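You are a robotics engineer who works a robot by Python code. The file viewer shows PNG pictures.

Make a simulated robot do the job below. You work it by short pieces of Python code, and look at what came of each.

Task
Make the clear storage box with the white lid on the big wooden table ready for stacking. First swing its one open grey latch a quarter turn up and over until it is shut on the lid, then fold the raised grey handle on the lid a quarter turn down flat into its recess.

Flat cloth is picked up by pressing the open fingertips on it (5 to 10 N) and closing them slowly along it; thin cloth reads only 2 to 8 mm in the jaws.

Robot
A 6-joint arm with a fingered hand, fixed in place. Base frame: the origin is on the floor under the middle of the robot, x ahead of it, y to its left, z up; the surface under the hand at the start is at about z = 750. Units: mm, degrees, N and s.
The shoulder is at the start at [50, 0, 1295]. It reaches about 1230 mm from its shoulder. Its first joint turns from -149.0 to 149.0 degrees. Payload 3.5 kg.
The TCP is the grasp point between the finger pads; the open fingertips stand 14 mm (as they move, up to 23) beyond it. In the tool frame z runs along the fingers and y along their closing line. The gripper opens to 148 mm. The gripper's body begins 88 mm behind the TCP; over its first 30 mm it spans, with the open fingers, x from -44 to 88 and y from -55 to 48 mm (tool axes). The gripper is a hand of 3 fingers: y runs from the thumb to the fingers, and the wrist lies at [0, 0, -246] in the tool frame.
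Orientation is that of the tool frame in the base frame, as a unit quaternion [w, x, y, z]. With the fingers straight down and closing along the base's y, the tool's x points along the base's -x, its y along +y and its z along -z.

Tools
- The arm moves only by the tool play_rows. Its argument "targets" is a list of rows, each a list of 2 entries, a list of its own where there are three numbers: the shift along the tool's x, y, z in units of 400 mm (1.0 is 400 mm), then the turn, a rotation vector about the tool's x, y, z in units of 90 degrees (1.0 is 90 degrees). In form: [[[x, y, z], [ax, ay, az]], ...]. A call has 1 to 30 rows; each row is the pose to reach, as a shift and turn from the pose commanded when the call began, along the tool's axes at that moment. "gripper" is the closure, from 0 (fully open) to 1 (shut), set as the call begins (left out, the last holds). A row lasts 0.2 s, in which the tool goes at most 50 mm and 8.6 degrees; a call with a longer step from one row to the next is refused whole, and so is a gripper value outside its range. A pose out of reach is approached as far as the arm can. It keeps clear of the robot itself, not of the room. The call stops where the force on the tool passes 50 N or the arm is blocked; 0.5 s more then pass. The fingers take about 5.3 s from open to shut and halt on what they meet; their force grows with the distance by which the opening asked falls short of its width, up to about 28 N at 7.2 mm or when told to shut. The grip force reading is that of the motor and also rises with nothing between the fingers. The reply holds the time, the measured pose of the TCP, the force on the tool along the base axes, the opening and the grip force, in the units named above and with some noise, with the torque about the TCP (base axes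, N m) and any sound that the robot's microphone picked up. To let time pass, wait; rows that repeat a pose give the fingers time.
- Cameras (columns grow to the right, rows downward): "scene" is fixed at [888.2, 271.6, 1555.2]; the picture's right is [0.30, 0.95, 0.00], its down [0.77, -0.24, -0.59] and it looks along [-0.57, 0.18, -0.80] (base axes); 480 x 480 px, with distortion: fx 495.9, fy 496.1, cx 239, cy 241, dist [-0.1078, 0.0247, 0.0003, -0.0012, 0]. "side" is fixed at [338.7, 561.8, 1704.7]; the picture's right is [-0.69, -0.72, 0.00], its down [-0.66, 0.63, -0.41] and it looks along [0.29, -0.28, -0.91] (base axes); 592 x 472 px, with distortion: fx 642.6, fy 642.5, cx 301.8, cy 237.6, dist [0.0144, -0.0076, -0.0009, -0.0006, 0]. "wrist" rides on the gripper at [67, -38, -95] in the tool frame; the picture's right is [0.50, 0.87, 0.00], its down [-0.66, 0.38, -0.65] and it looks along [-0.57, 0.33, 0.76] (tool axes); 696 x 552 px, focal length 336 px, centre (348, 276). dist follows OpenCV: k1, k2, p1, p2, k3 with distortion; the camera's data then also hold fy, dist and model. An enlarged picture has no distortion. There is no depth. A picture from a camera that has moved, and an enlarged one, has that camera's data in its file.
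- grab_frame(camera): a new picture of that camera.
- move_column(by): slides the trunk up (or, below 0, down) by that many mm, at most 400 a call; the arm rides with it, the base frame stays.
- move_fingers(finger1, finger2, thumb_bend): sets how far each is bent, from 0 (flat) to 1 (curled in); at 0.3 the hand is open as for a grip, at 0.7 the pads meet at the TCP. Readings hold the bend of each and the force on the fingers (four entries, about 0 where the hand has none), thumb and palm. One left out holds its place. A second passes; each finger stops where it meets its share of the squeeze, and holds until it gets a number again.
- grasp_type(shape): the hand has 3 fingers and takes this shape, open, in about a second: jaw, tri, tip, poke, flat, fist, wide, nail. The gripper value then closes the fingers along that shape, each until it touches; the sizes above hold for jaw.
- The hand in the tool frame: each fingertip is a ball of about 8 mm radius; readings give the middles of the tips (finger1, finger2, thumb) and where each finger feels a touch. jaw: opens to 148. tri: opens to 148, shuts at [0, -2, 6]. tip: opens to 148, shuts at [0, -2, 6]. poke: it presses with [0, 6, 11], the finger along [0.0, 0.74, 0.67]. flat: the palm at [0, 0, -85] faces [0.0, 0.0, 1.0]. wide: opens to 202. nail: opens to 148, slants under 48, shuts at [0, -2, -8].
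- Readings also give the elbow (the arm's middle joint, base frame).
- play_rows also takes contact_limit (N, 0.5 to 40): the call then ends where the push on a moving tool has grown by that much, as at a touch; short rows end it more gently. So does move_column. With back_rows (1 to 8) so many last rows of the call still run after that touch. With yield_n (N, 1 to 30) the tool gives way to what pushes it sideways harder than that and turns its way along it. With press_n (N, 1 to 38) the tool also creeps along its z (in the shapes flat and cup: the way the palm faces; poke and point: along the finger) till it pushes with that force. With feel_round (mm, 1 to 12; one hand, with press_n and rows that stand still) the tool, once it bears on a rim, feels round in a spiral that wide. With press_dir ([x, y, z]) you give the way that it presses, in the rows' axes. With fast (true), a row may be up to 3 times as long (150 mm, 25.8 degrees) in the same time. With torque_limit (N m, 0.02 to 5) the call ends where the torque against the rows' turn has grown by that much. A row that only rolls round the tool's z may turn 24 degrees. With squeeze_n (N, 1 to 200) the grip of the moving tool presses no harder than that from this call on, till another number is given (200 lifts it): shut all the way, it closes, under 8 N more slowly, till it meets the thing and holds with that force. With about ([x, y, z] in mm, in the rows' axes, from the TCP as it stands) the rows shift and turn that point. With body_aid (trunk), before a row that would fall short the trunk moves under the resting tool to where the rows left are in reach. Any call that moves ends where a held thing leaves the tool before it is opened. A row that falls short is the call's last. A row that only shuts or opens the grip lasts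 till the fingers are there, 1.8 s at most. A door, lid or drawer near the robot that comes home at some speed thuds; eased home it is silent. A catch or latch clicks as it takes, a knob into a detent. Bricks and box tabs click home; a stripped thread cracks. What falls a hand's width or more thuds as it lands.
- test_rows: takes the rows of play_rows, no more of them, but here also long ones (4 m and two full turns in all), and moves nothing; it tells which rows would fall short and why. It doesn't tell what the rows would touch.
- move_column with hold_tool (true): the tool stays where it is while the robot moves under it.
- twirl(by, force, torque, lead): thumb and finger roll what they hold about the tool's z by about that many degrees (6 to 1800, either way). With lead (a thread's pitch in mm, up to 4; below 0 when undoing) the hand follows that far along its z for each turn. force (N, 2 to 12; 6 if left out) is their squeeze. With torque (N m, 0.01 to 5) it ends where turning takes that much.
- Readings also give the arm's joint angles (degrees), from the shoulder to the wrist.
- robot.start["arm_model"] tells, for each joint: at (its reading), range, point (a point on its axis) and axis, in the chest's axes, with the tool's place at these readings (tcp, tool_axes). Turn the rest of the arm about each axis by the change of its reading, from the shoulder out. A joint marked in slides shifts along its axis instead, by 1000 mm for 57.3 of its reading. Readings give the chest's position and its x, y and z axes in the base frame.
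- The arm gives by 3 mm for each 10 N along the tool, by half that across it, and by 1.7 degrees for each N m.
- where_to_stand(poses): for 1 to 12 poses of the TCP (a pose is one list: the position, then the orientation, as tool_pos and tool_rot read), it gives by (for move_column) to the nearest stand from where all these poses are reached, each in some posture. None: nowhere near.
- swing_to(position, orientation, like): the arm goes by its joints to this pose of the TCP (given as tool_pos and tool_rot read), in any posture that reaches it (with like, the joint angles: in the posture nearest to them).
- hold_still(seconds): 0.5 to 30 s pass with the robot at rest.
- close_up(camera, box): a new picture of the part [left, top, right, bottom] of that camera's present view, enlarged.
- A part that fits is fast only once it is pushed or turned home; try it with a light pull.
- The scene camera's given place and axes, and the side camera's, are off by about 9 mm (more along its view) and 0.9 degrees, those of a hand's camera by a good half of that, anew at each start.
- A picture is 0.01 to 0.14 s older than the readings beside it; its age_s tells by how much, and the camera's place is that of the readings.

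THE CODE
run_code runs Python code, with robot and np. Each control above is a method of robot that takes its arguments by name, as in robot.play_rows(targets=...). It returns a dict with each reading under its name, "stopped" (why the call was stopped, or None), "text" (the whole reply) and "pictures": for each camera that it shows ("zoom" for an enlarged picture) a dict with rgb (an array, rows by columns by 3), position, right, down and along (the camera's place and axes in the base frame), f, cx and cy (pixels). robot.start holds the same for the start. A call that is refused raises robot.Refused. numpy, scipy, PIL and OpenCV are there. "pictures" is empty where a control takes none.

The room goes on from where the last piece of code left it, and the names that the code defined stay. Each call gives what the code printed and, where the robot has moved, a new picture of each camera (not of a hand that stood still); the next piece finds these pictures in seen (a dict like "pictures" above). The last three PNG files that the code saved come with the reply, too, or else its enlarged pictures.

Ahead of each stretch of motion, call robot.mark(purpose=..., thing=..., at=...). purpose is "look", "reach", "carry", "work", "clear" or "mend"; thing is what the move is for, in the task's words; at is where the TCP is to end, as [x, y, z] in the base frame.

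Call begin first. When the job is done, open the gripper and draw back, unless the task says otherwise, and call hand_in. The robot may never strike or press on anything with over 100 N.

Request:
begin()

```text
The code runs in /workdir/runs/start0.
time_s: 0.0
tool_pos: [198.1, 476.6, 1049.5]
tool_rot: [0.001, 0.0, 1.0, 0.0]
force: [0.5, 0.5, -0.3]
moment: [0.0, 0.0, -0.01]
opening: 148.0
grip_force: 0.1
shape: jaw
bend: [0.3, 0.3, 0.3]
finger forces: [0.1, 0.0, 0.1, 0.1, 0.1, 0.1]
fingertips: [[70.5, 40.7, 6.4], [-71.9, 41.5, 6.0], [-0.6, -81.7, 5.6]]
joint angles: [-72.8, 0.0, 1.7, 1.7, 0.0, -90.0, -17.2]
elbow: [167.2, 381.3, 1294.3]
trunk travel left (down, up): [-810.0, 160.0]
chest position: [-0.3, 0.7, 1295.2]
chest axes: [[1.0, 0.0, 0.0001], [0.0, 1.0, -0.0001], [-0.0001, 0.0001, 1.0]]
at 0 s; pictures: scene, wrist, side
```

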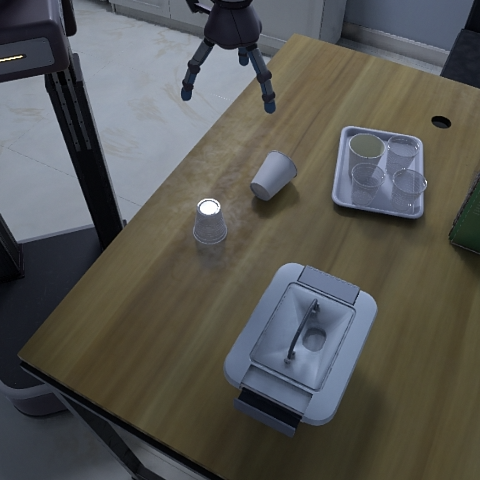

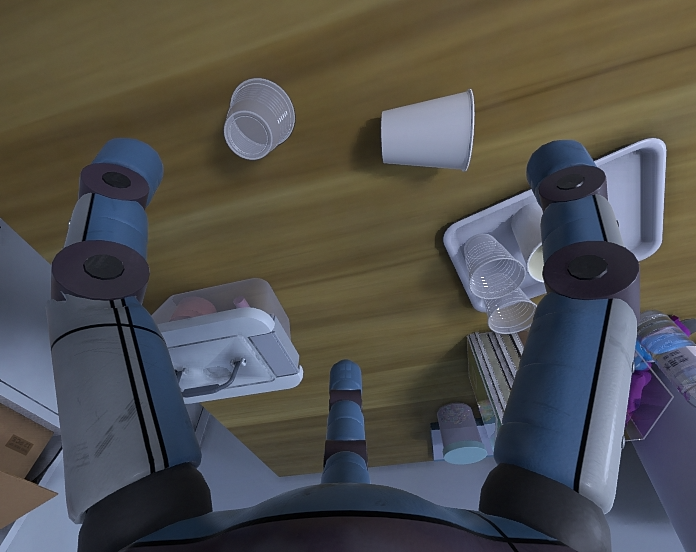

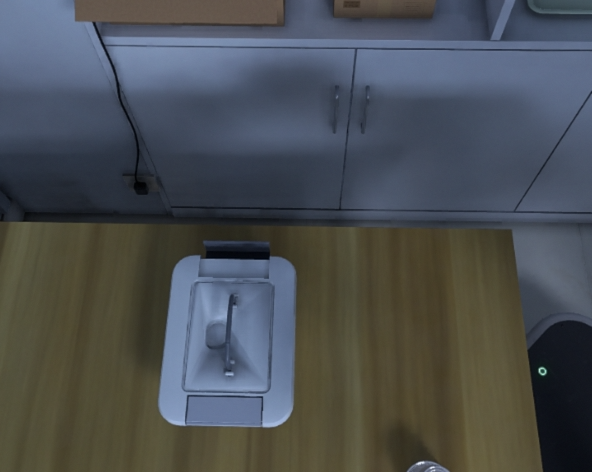

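```python
from PIL import Image
import json
print({k:v for k,v in robot.start.items() if k not in('pictures','text')})
for c,p in robot.start['pictures'].items():
    print(c,{k:v for k,v in p.items() if k!='rgb'})
a=robot.close_up(camera='scene',box=[210,250,400,440])
b=robot.close_up(camera='side',box=[125,230,335,440])
c=robot.close_up(camera='wrist',box=[140,260,320,420])
za=a['pictures']['zoom'];zb=b['pictures']['zoom'];zc=c['pictures']['zoom']
for p in (za,zb,zc): print({k:v for k,v in p.items() if k!='rgb'},p['rgb'].shape)
```

```text
{'stopped': None, 'time_s': 0.0, 'tool_pos': [198.1, 476.6, 1049.5], 'tool_rot': [0.001, 0.0, 1.0, 0.0], 'force': [0.5, 0.5, -0.3], 'moment': [0.0, 0.0, -0.01], 'opening': 148.0, 'grip_force': 0.1, 'shape': 'jaw', 'bend': [0.3, 0.3, 0.3], 'finger forces': [0.1, 0.0, 0.1, 0.1, 0.1, 0.1], 'fingertips': [[70.5, 40.7, 6.4], [-71.9, 41.5, 6.0], [-0.6, -81.7, 5.6]], 'joint angles': [-72.8, 0.0, 1.7, 1.7, 0.0, -90.0, -17.2], 'elbow': [167.2, 381.3, 1294.3], 'trunk travel left (down, up)': [-810.0, 160.0], 'chest position': [-0.3, 0.7, 1295.2], 'chest axes': [[1.0, 0.0, 0.0001], [0.0, 1.0, -0.0001], [-0.0001, 0.0001, 1.0]], 'arm_model': {'at': [-72.82, 0.0, 1.69, 1.69, 0.0, -90.0, -17.19], 'range': [[-147.0, 147.0], [0.0, 0.0], [0.0, 16.0], [0.0, 16.0], [-164.0, 164.0], [-115.0, 115.0], [-172.0, 172.0]], 'point': [[50.1, -0.2, -109.9], [50.1, -0.2, 0.1], [153.4, 333.8, 0.1], [168.0, 381.1, 0.1], [168.0, 381.1, 0.1], [197.5, 476.7, 0.1], [197.5, 476.7, -64.9]], 'axis': [[-0.0001, 0.0001, -1.0], [0.0, 0.0, 0.0], [0.2954, 0.9554, 0.0001], [0.2954, 0.9554, 0.0001], [0.2954, 0.9554, 0.0001], [0.9554, -0.2954, 0.0], [0.0, 0.0001, -1.0]], 'slides': [False, False, True, True, False, False, False], 'tcp': [197.5, 476.7, -245.6], 'tool_axes': [[-1.0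, 0.0, 0.0], [0.0, 1.0, 0.0001], [0.0, 0.0001, -1.0]]}}
scene {'position': array([ 888.2,  271.6, 1555.2]), 'right': array([0.2969, 0.9549, 0.    ]), 'down': array([ 0.7675, -0.2387, -0.5949]), 'along': array([-0.5681,  0.1766, -0.8038]), 'f': 495.9, 'cx': 239.0, 'cy': 241.0, 'fy': 496.1, 'dist': array([-0.1078,  0.0247,  0.0003, -0.0012,  0.    ]), 'model': 'radial', 'age_s': 0.033}
wrist {'position': array([ 131.2,  436.7, 1144.6]), 'right': array([-4.998e-01,  8.661e-01, -8.000e-04]), 'down': array([0.655 , 0.3786, 0.6541]), 'along': array([ 0.5668,  0.3264, -0.7564]), 'f': 335.6, 'cx': 348.0, 'cy': 276.0, 'age_s': 0.017}
side {'position': array([ 338.7,  561.8, 1704.7]), 'right': array([-0.6919, -0.722 ,  0.    ]), 'down': array([-0.6591,  0.6316, -0.4082]), 'along': array([ 0.2947, -0.2824, -0.9129]), 'f': 642.6, 'cx': 301.8, 'cy': 237.6, 'fy': 642.5, 'dist': array([ 0.0144, -0.0076, -0.0009, -0.0006,  0.    ]), 'model': 'radial', 'age_s': 0.023}
{'position': array([ 888.2,  271.6, 1555.2]), 'right': array([0.2969, 0.9549, 0.    ]), 'down': array([ 0.7675, -0.2387, -0.5949]), 'along': array([-0.5681,  0.1766, -0.8038]), 'f': 1215.8, 'cx': 72.5, 'cy': -22.2, 'age_s': 0.033} (480, 480, 3)
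{'position': array([ 338.7,  561.8, 1704.7]), 'right': array([-0.6919, -0.722 ,  0.    ]), 'down': array([-0.6591,  0.6316, -0.4082]), 'along': array([ 0.2947, -0.2824, -0.9129]), 'f': 1458.0, 'cx': 458.5, 'cy': 17.0, 'age_s': 0.023} (476, 592, 3)
{'position': array([ 131.2,  436.7, 1144.6]), 'right': array([-4.998e-01,  8.661e-01, -8.000e-04]), 'down': array([0.655 , 0.3786, 0.6541]), 'along': array([ 0.5668,  0.3264, -0.7564]), 'f': 1157.9, 'cx': 755.1, 'cy': 55.2, 'age_s': 0.017} (552, 696, 3)
at 0 s; pictures: 002_zoom.png, 003_zoom.png, 004_zoom.png
```

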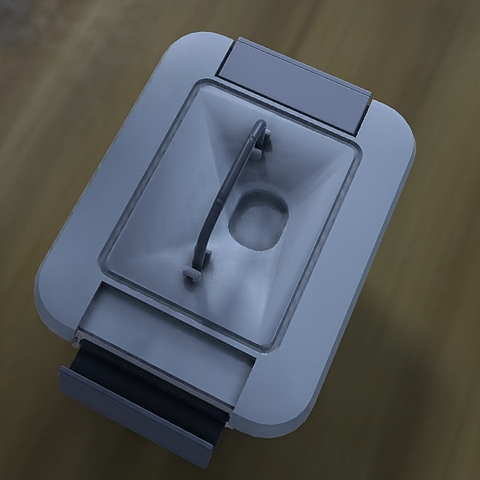

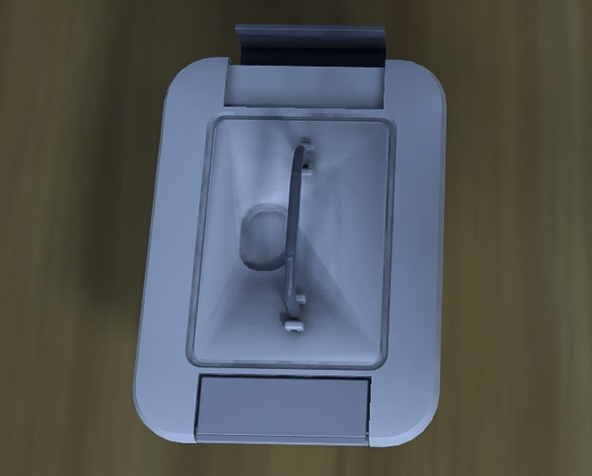

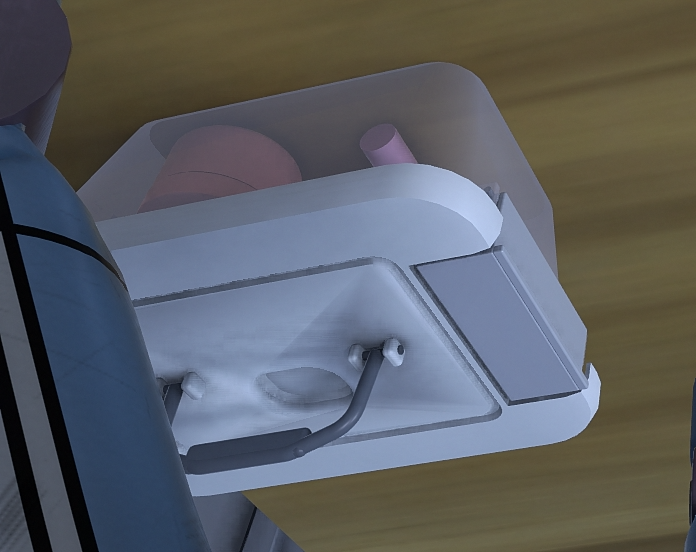

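```python
a2=robot.close_up(camera='scene',box=[228,355,318,445])['pictures']['zoom']
b2=robot.close_up(camera='side',box=[185,228,285,308])['pictures']['zoom']
c2=robot.close_up(camera='wrist',box=[230,300,330,390])['pictures']['zoom']
for p in (a2,b2,c2): print({k:v for k,v in p.items() if k!='rgb'},p['rgb'].shape)
def up(p,name,s=2,g=0.7):
    im=p['rgb'].astype(float)/255
    im=(im**g*255).clip(0,255).astype(np.uint8)
    Image.fromarray(im).resize((im.shape[1]*s,im.shape[0]*s),Image.LANCZOS).save(name)
up(a2,'a2.png');up(b2,'b2.png');up(c2,'c2.png')
```

```text
{'position': array([ 888.2,  271.6, 1555.2]), 'right': array([0.2969, 0.9549, 0.    ]), 'down': array([ 0.7675, -0.2387, -0.5949]), 'along': array([-0.5681,  0.1766, -0.8038]), 'f': 2539.6, 'cx': 61.3, 'cy': -586.8, 'age_s': 0.033} (480, 480, 3)
{'position': array([ 338.7,  561.8, 1704.7]), 'right': array([-0.6919, -0.722 ,  0.    ]), 'down': array([-0.6591,  0.6316, -0.4082]), 'along': array([ 0.2947, -0.2824, -0.9129]), 'f': 3807.0, 'cx': 691.2, 'cy': 57.9, 'age_s': 0.023} (476, 592, 3)
{'position': array([ 131.2,  436.7, 1144.6]), 'right': array([-4.998e-01,  8.661e-01, -8.000e-04]), 'down': array([0.655 , 0.3786, 0.6541]), 'along': array([ 0.5668,  0.3264, -0.7564]), 'f': 2058.5, 'cx': 765.1, 'cy': -147.2, 'age_s': 0.017} (552, 696, 3)
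at 0 s; pictures: a2.png, b2.png, c2.png
```

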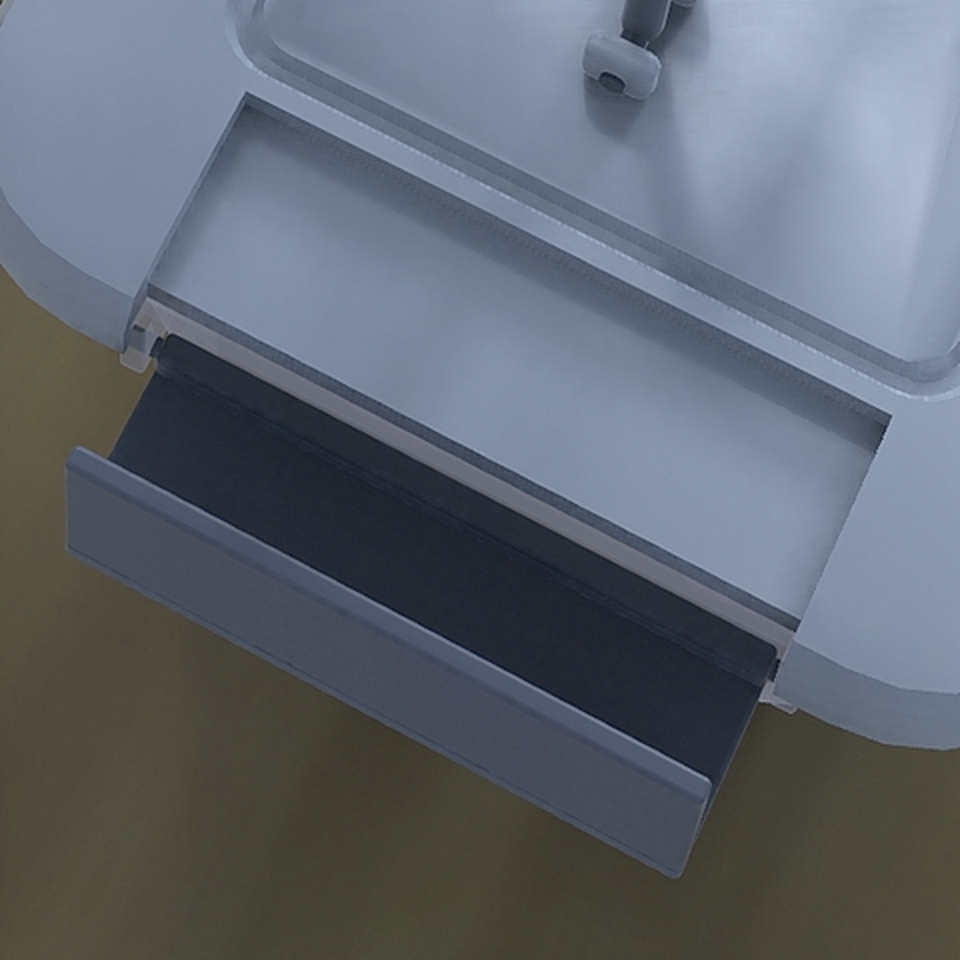

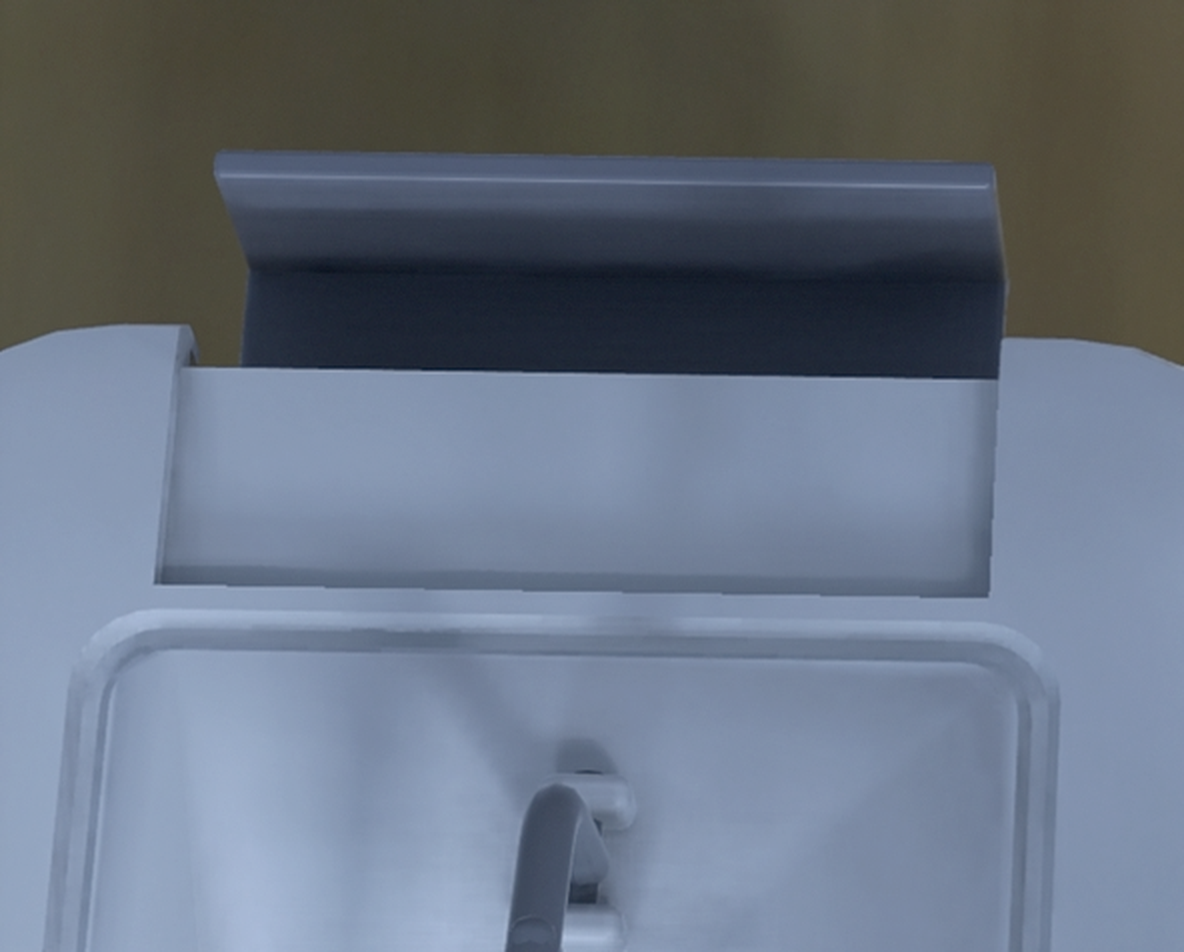

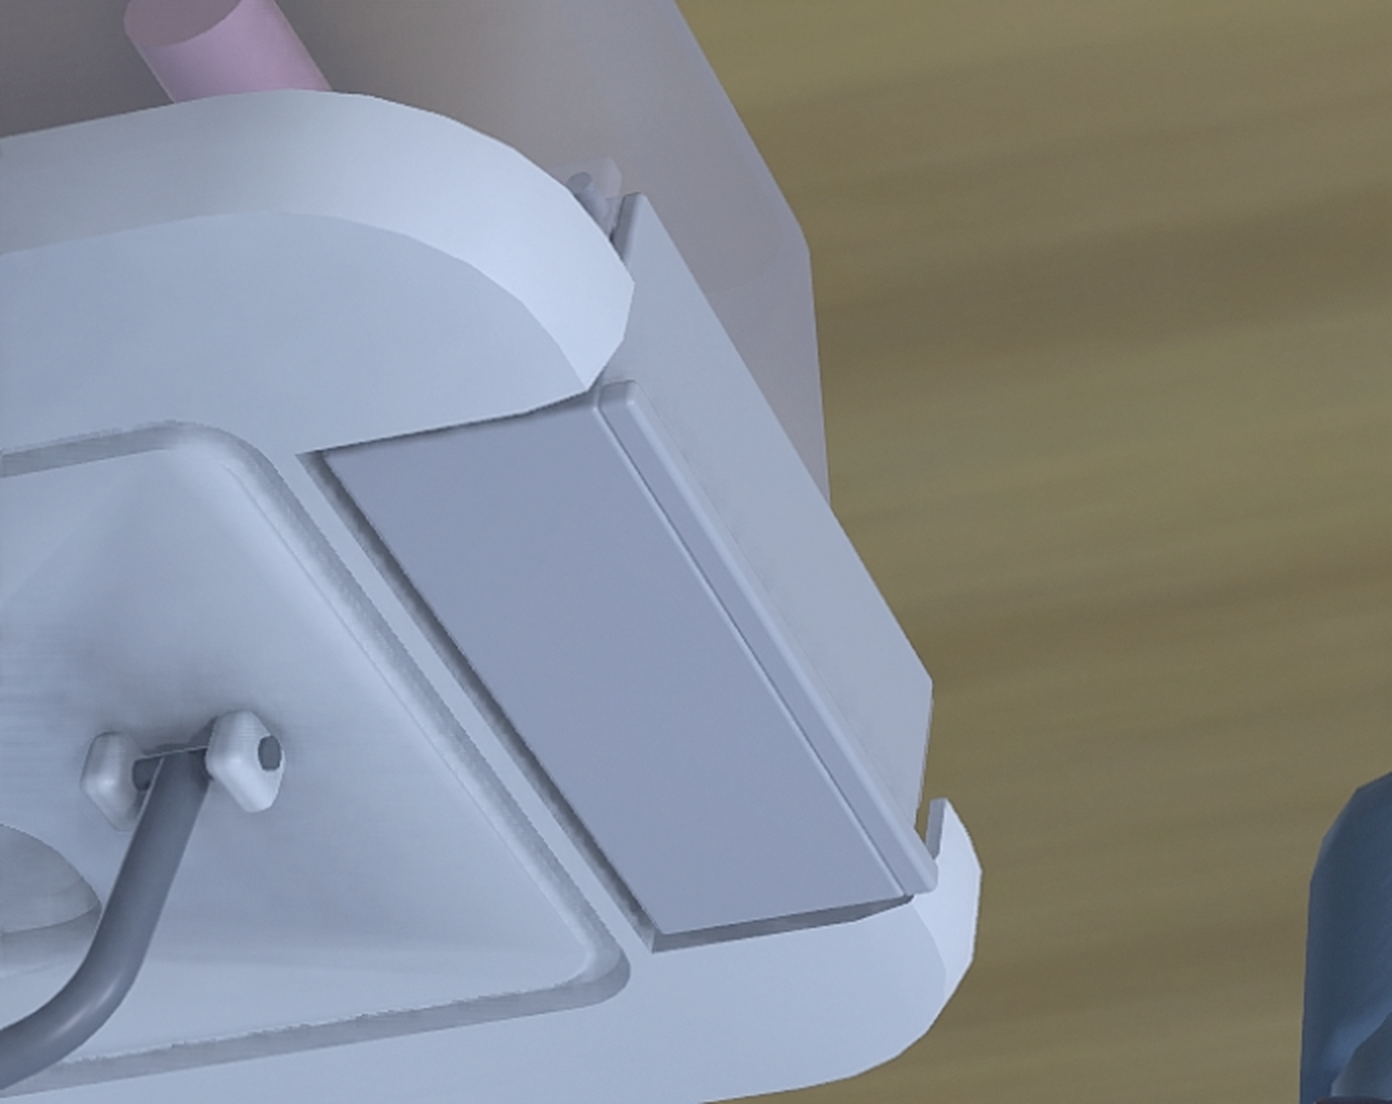

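```python
a3=robot.close_up(camera='scene',box=[275,255,385,365])['pictures']['zoom']
b3=robot.close_up(camera='side',box=[170,345,280,433])['pictures']['zoom']
c3=robot.close_up(camera='wrist',box=[165,340,265,410])['pictures']['zoom']
up(a3,'a3.png');up(b3,'b3.png');up(c3,'c3.png')
```

```text
at 0 s; pictures: a3.png, b3.png, c3.png
```

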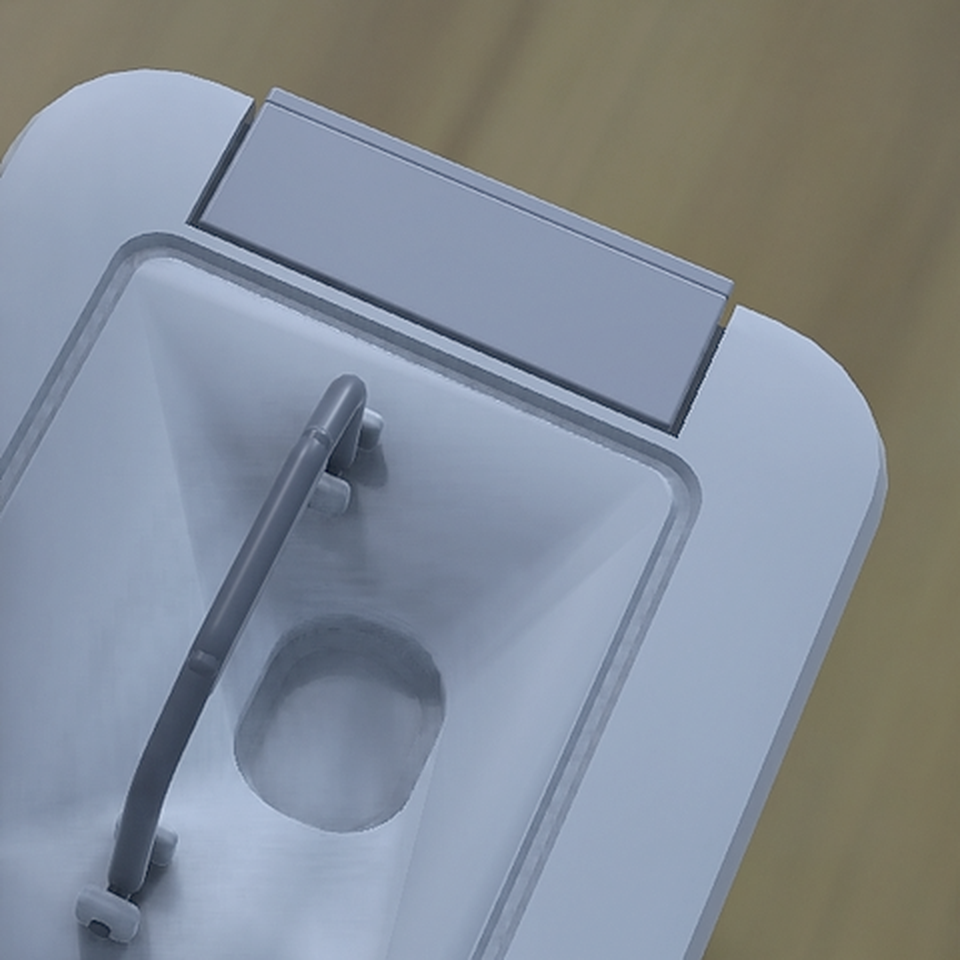

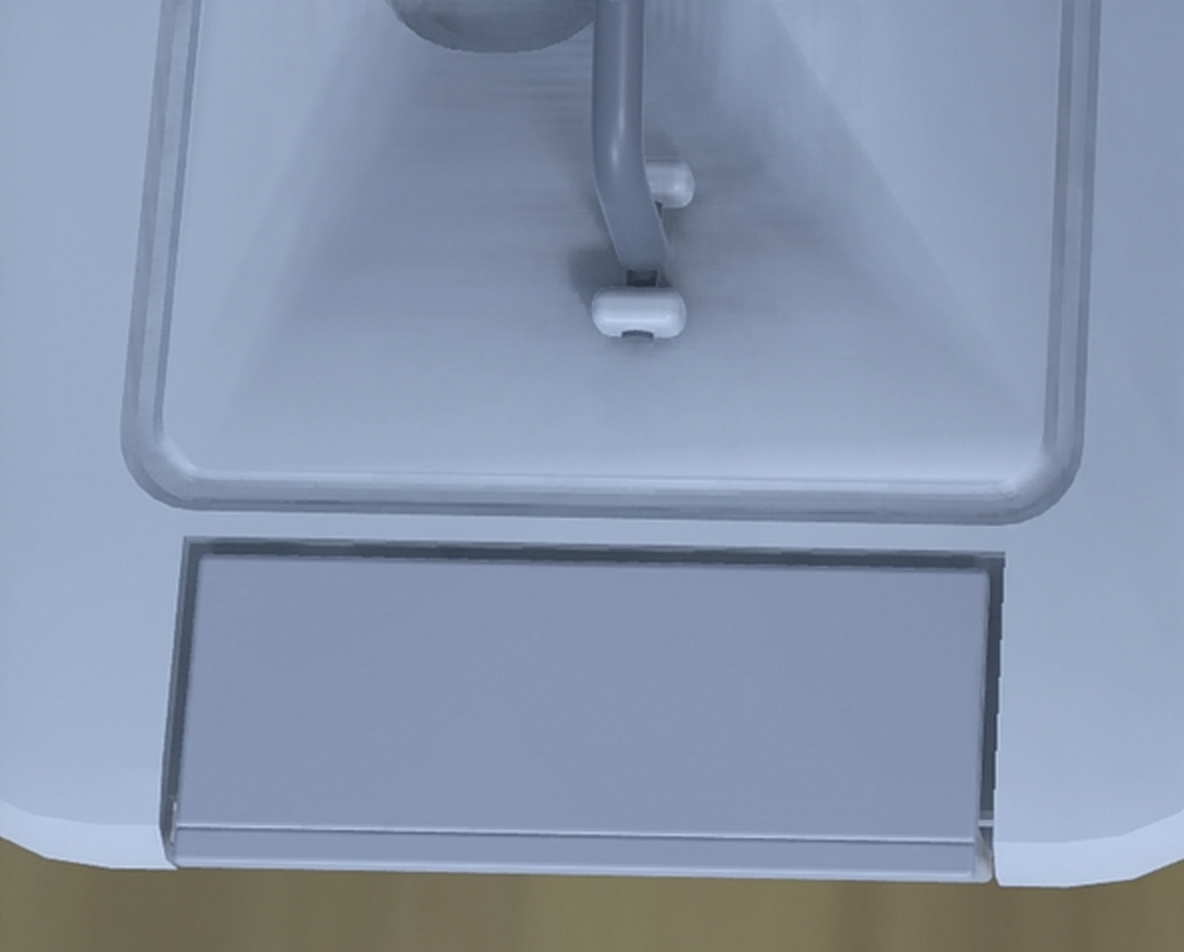

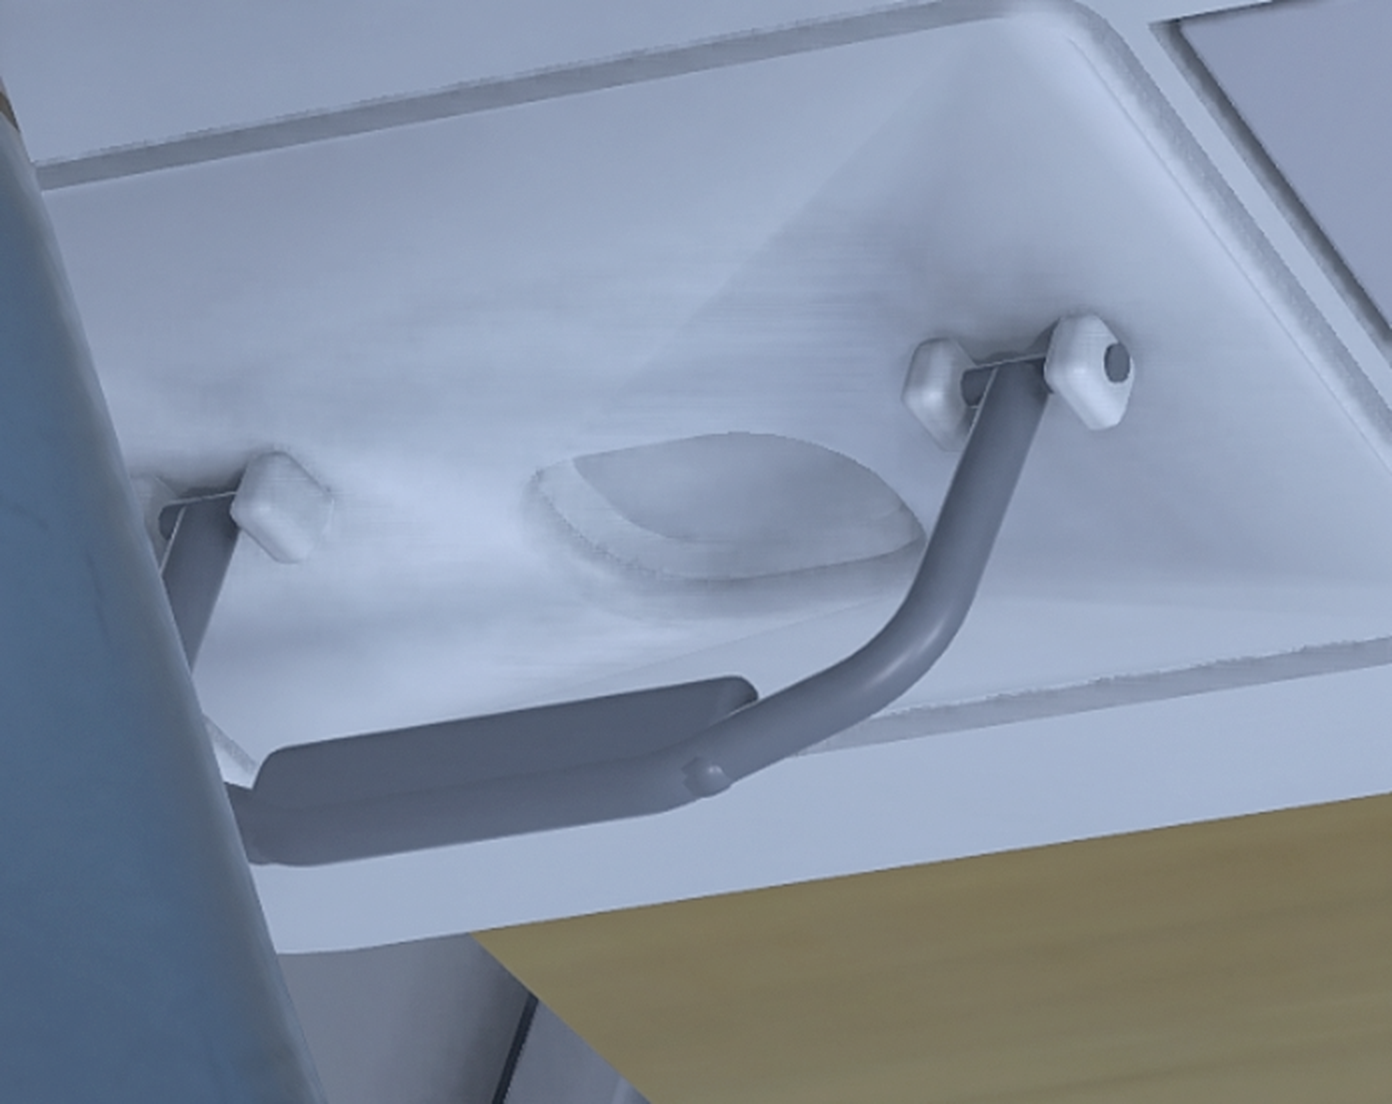

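```python
from scipy.spatial.transform import Rotation as Rot
np.set_printoptions(precision=1,suppress=True)
def ray(p,u,v,s=2):
    u=(u+0.5)/s-0.5; v=(v+0.5)/s-0.5
    d=p['right']*(u-p['cx'])/p['f']+p['down']*(v-p['cy'])/p['f']+p['along']
    return np.array(p['position'],float),d/np.linalg.norm(d)
def tri(obs):
    A=np.zeros((3,3));B=np.zeros(3);rs=[ray(*o) for o in obs]
    for o,d in rs:
        M=np.eye(3)-np.outer(d,d);A+=M;B+=M@o
    X=np.linalg.solve(A,B)
    return X,[round(float(np.linalg.norm(np.cross(X-o,d))),1) for o,d in rs]
P={
'On':[(a2,247,92),(b2,989,597)],
'Of':[(a2,892,415),(b2,154,584)],
'Cn':[(a3,186,224),(b3,1005,552),(c2,296,454)],
'Cf':[(a3,678,437),(b3,184,536),(c2,653,952)],
'Tn':[(a2,75,452),(b2,993,172)],
'Tf':[(a2,708,785),(b2,217,163)],
'Kn':[(a3,273,89),(b3,974,872),(c2,634,398)],
'Kf':[(a3,733,283),(b3,175,862),(c2,934,888)],
'pinC':[(b3,637,337),(c2,269,753)],
'pinO':[(a2,612,82),(b2,590,776)],
'bumpC':[(a3,318,437),(c3,706,778)],
'bumpO':[(a3,204,660),(b2,535,930)],
}
for k,o in P.items(): print(k,*tri(o))
a4=robot.close_up(camera='scene',box=[165,0,290,125])['pictures']['zoom']
up(a4,'a4.png')
```

```text
On [607.4 374.8 836.2] [3.2, 3.2]
Of [680.2 447.4 834.8] [4.1, 4.1]
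Cn [494.2 493.5 859.2] [7.7, 10.6, 7.3]
Cf [564.8 563.6 858.7] [7.9, 11.0, 7.1]
Tn [650.  335.2 832. ] [3.1, 3.1]
Tf [719.4 404.7 830.5] [3.8, 3.8]
Kn [469.2 521.6 858. ] [7.7, 10.5, 7.2]
Kf [536.6 588.6 857.5] [8.0, 11.2, 7.1]
pinC [529.2 507.8 879.6] [0.5, 0.5]
pinO [623.1 426.  839.5] [3.8, 3.8]
bumpC [575.5 485.7 904.9] [2.7, 2.7]
bumpO [599.  450.1 884.8] [4.1, 4.1]
at 0 s; pictures: a4.png
```

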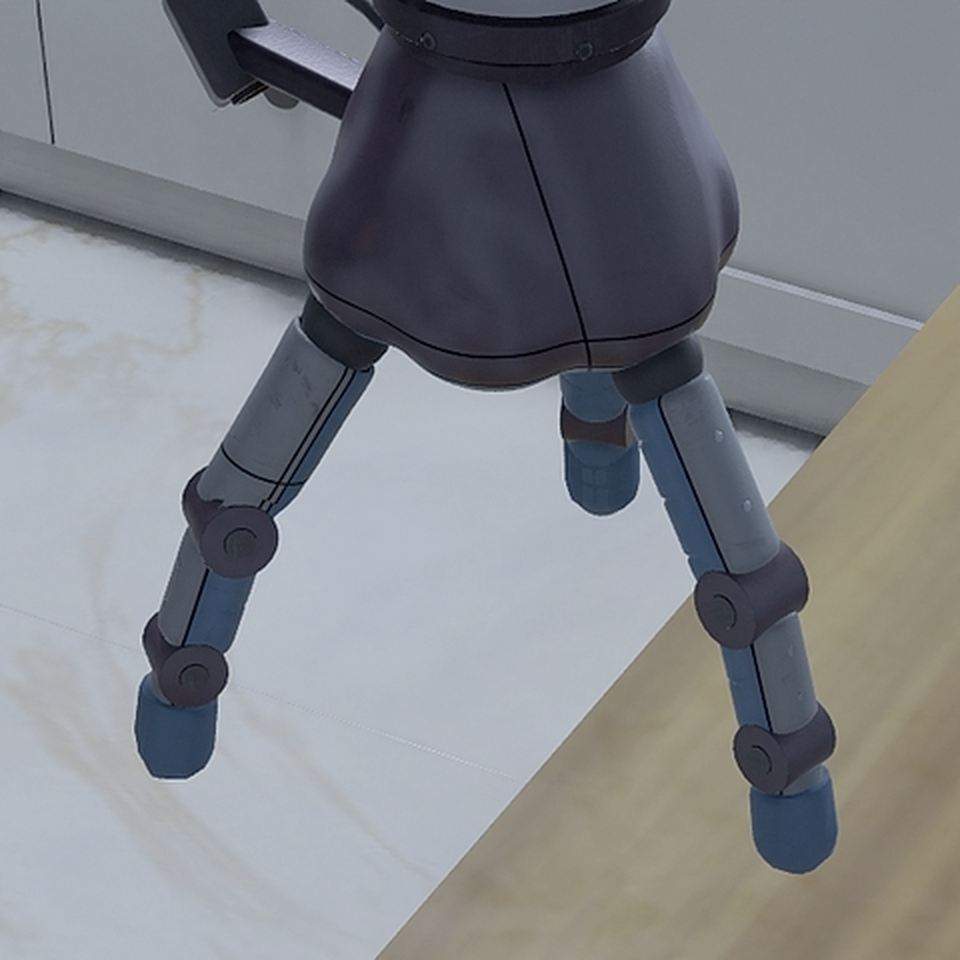

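```python
a5=robot.close_up(camera='scene',box=[0,310,90,400])['pictures']['zoom']
b5=robot.close_up(camera='side',box=[460,195,560,275])['pictures']['zoom']
b6=robot.close_up(camera='side',box=[380,392,480,472])['pictures']['zoom']
up(a5,'a5.png');up(b5,'b5.png');up(b6,'b6.png')
```

```text
at 0 s; pictures: a5.png, b5.png, b6.png
```

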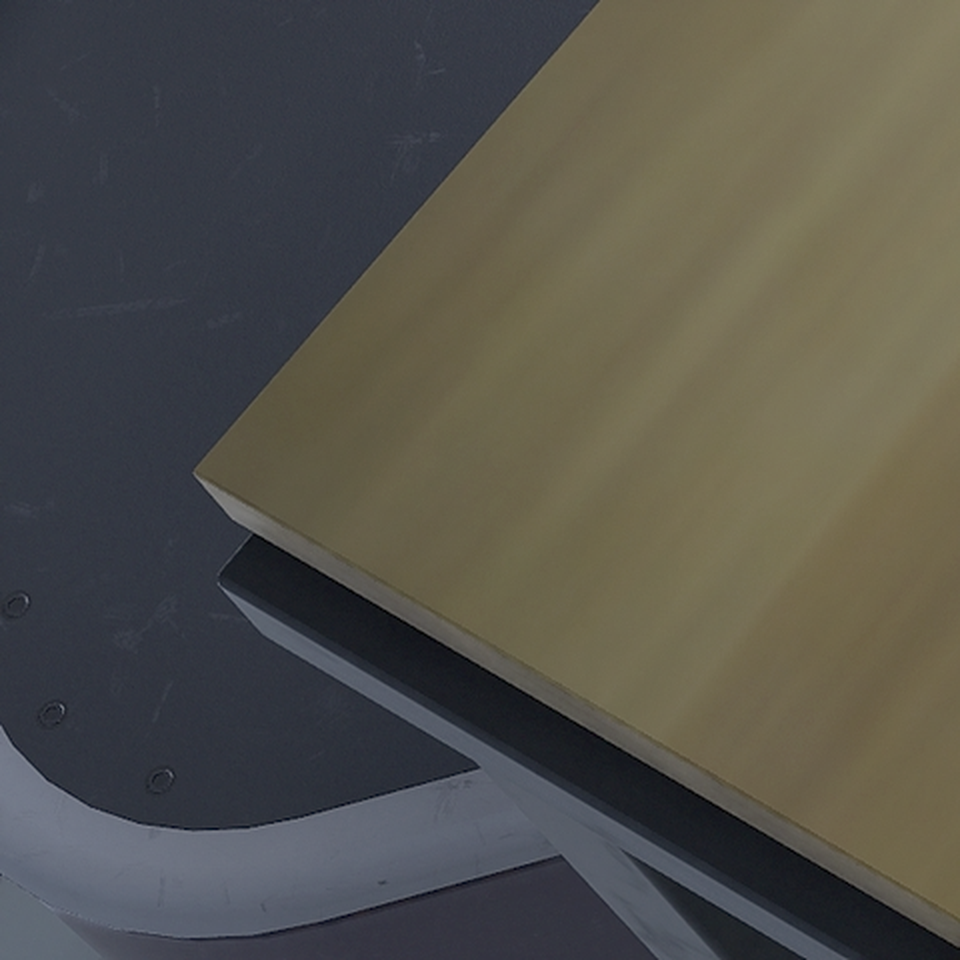

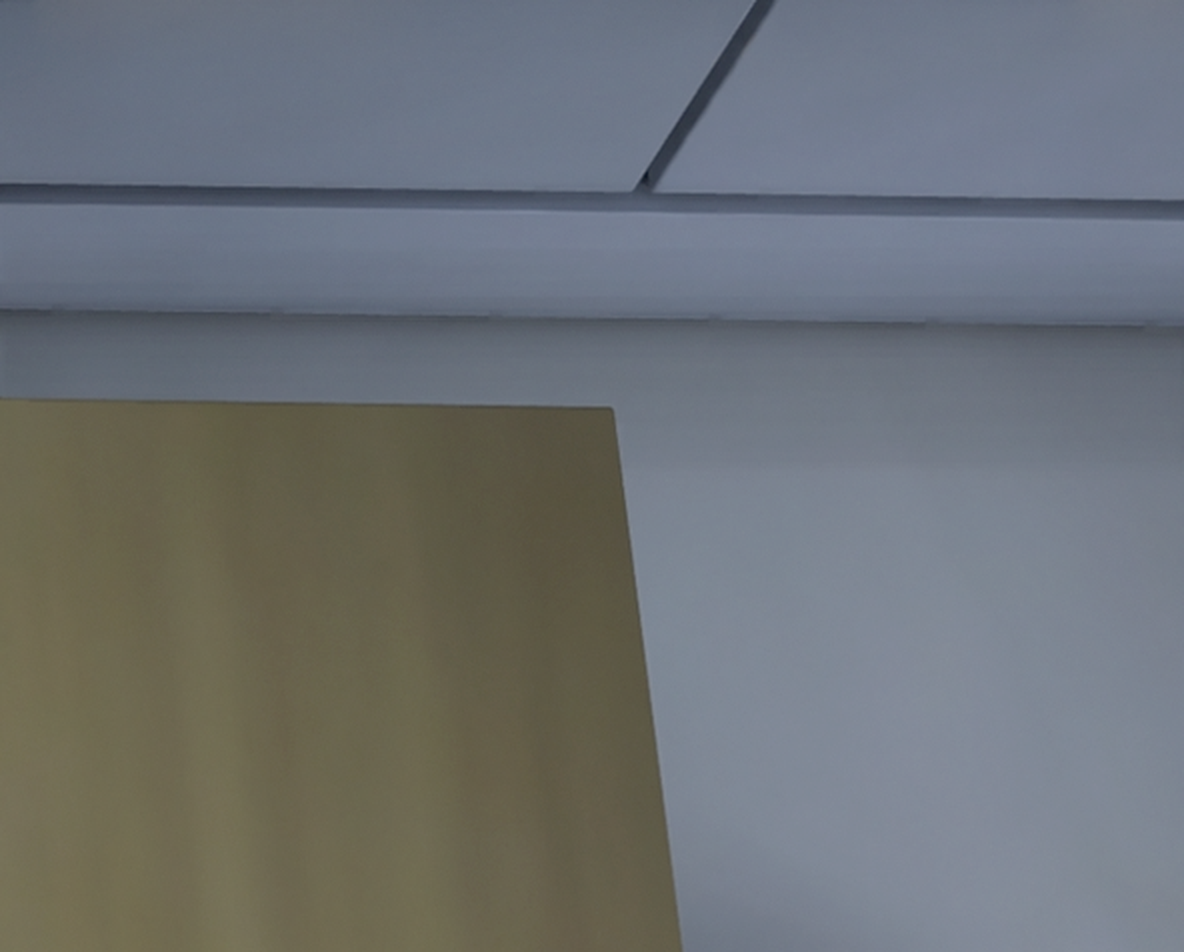

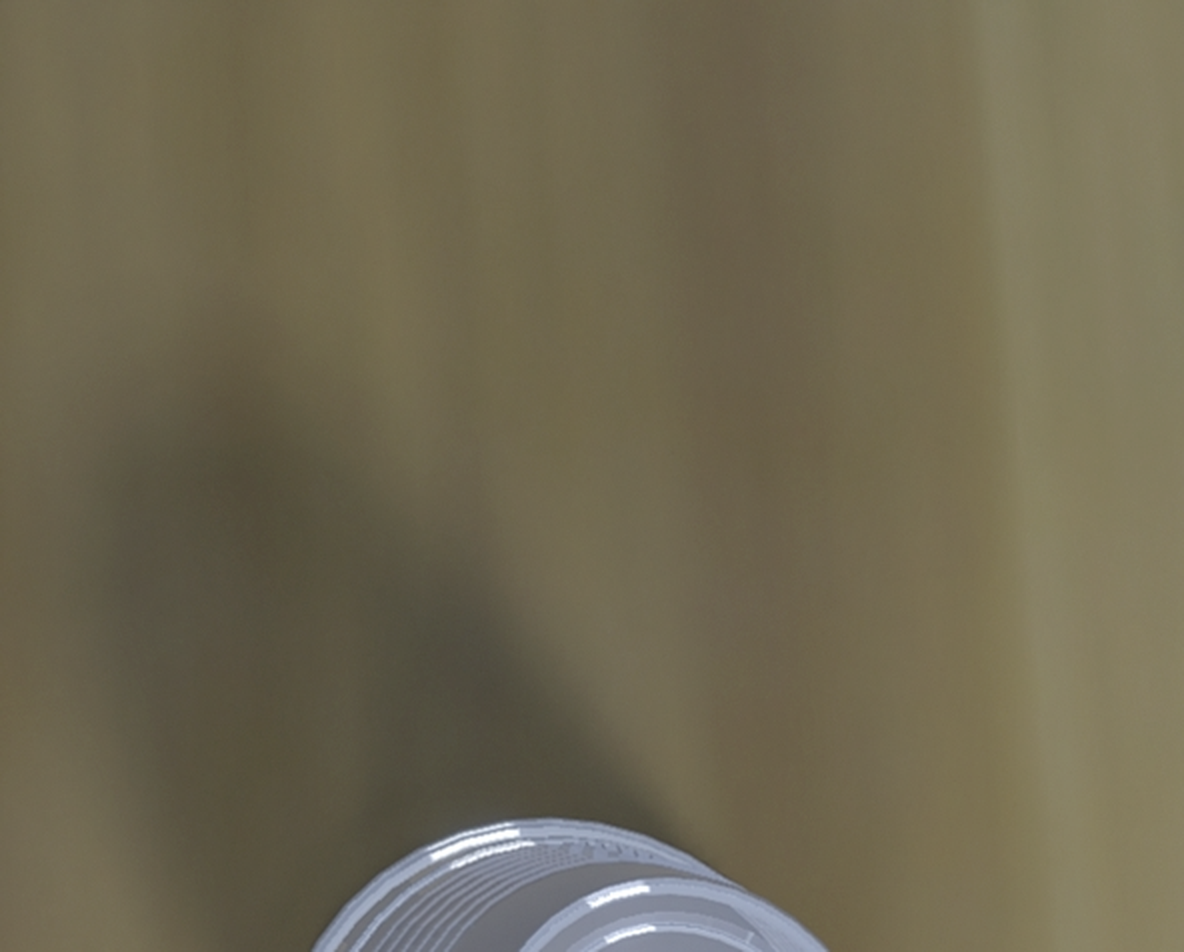

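```python
a6=robot.close_up(camera='scene',box=[185,135,305,255])['pictures']['zoom']
c5=robot.close_up(camera='wrist',box=[200,70,320,166])['pictures']['zoom']
c6=robot.close_up(camera='wrist',box=[365,80,490,180])['pictures']['zoom']
up(a6,'a6.png');up(c5,'c5.png');up(c6,'c6.png')
```

```text
at 0 s; pictures: a6.png, c5.png, c6.png
```

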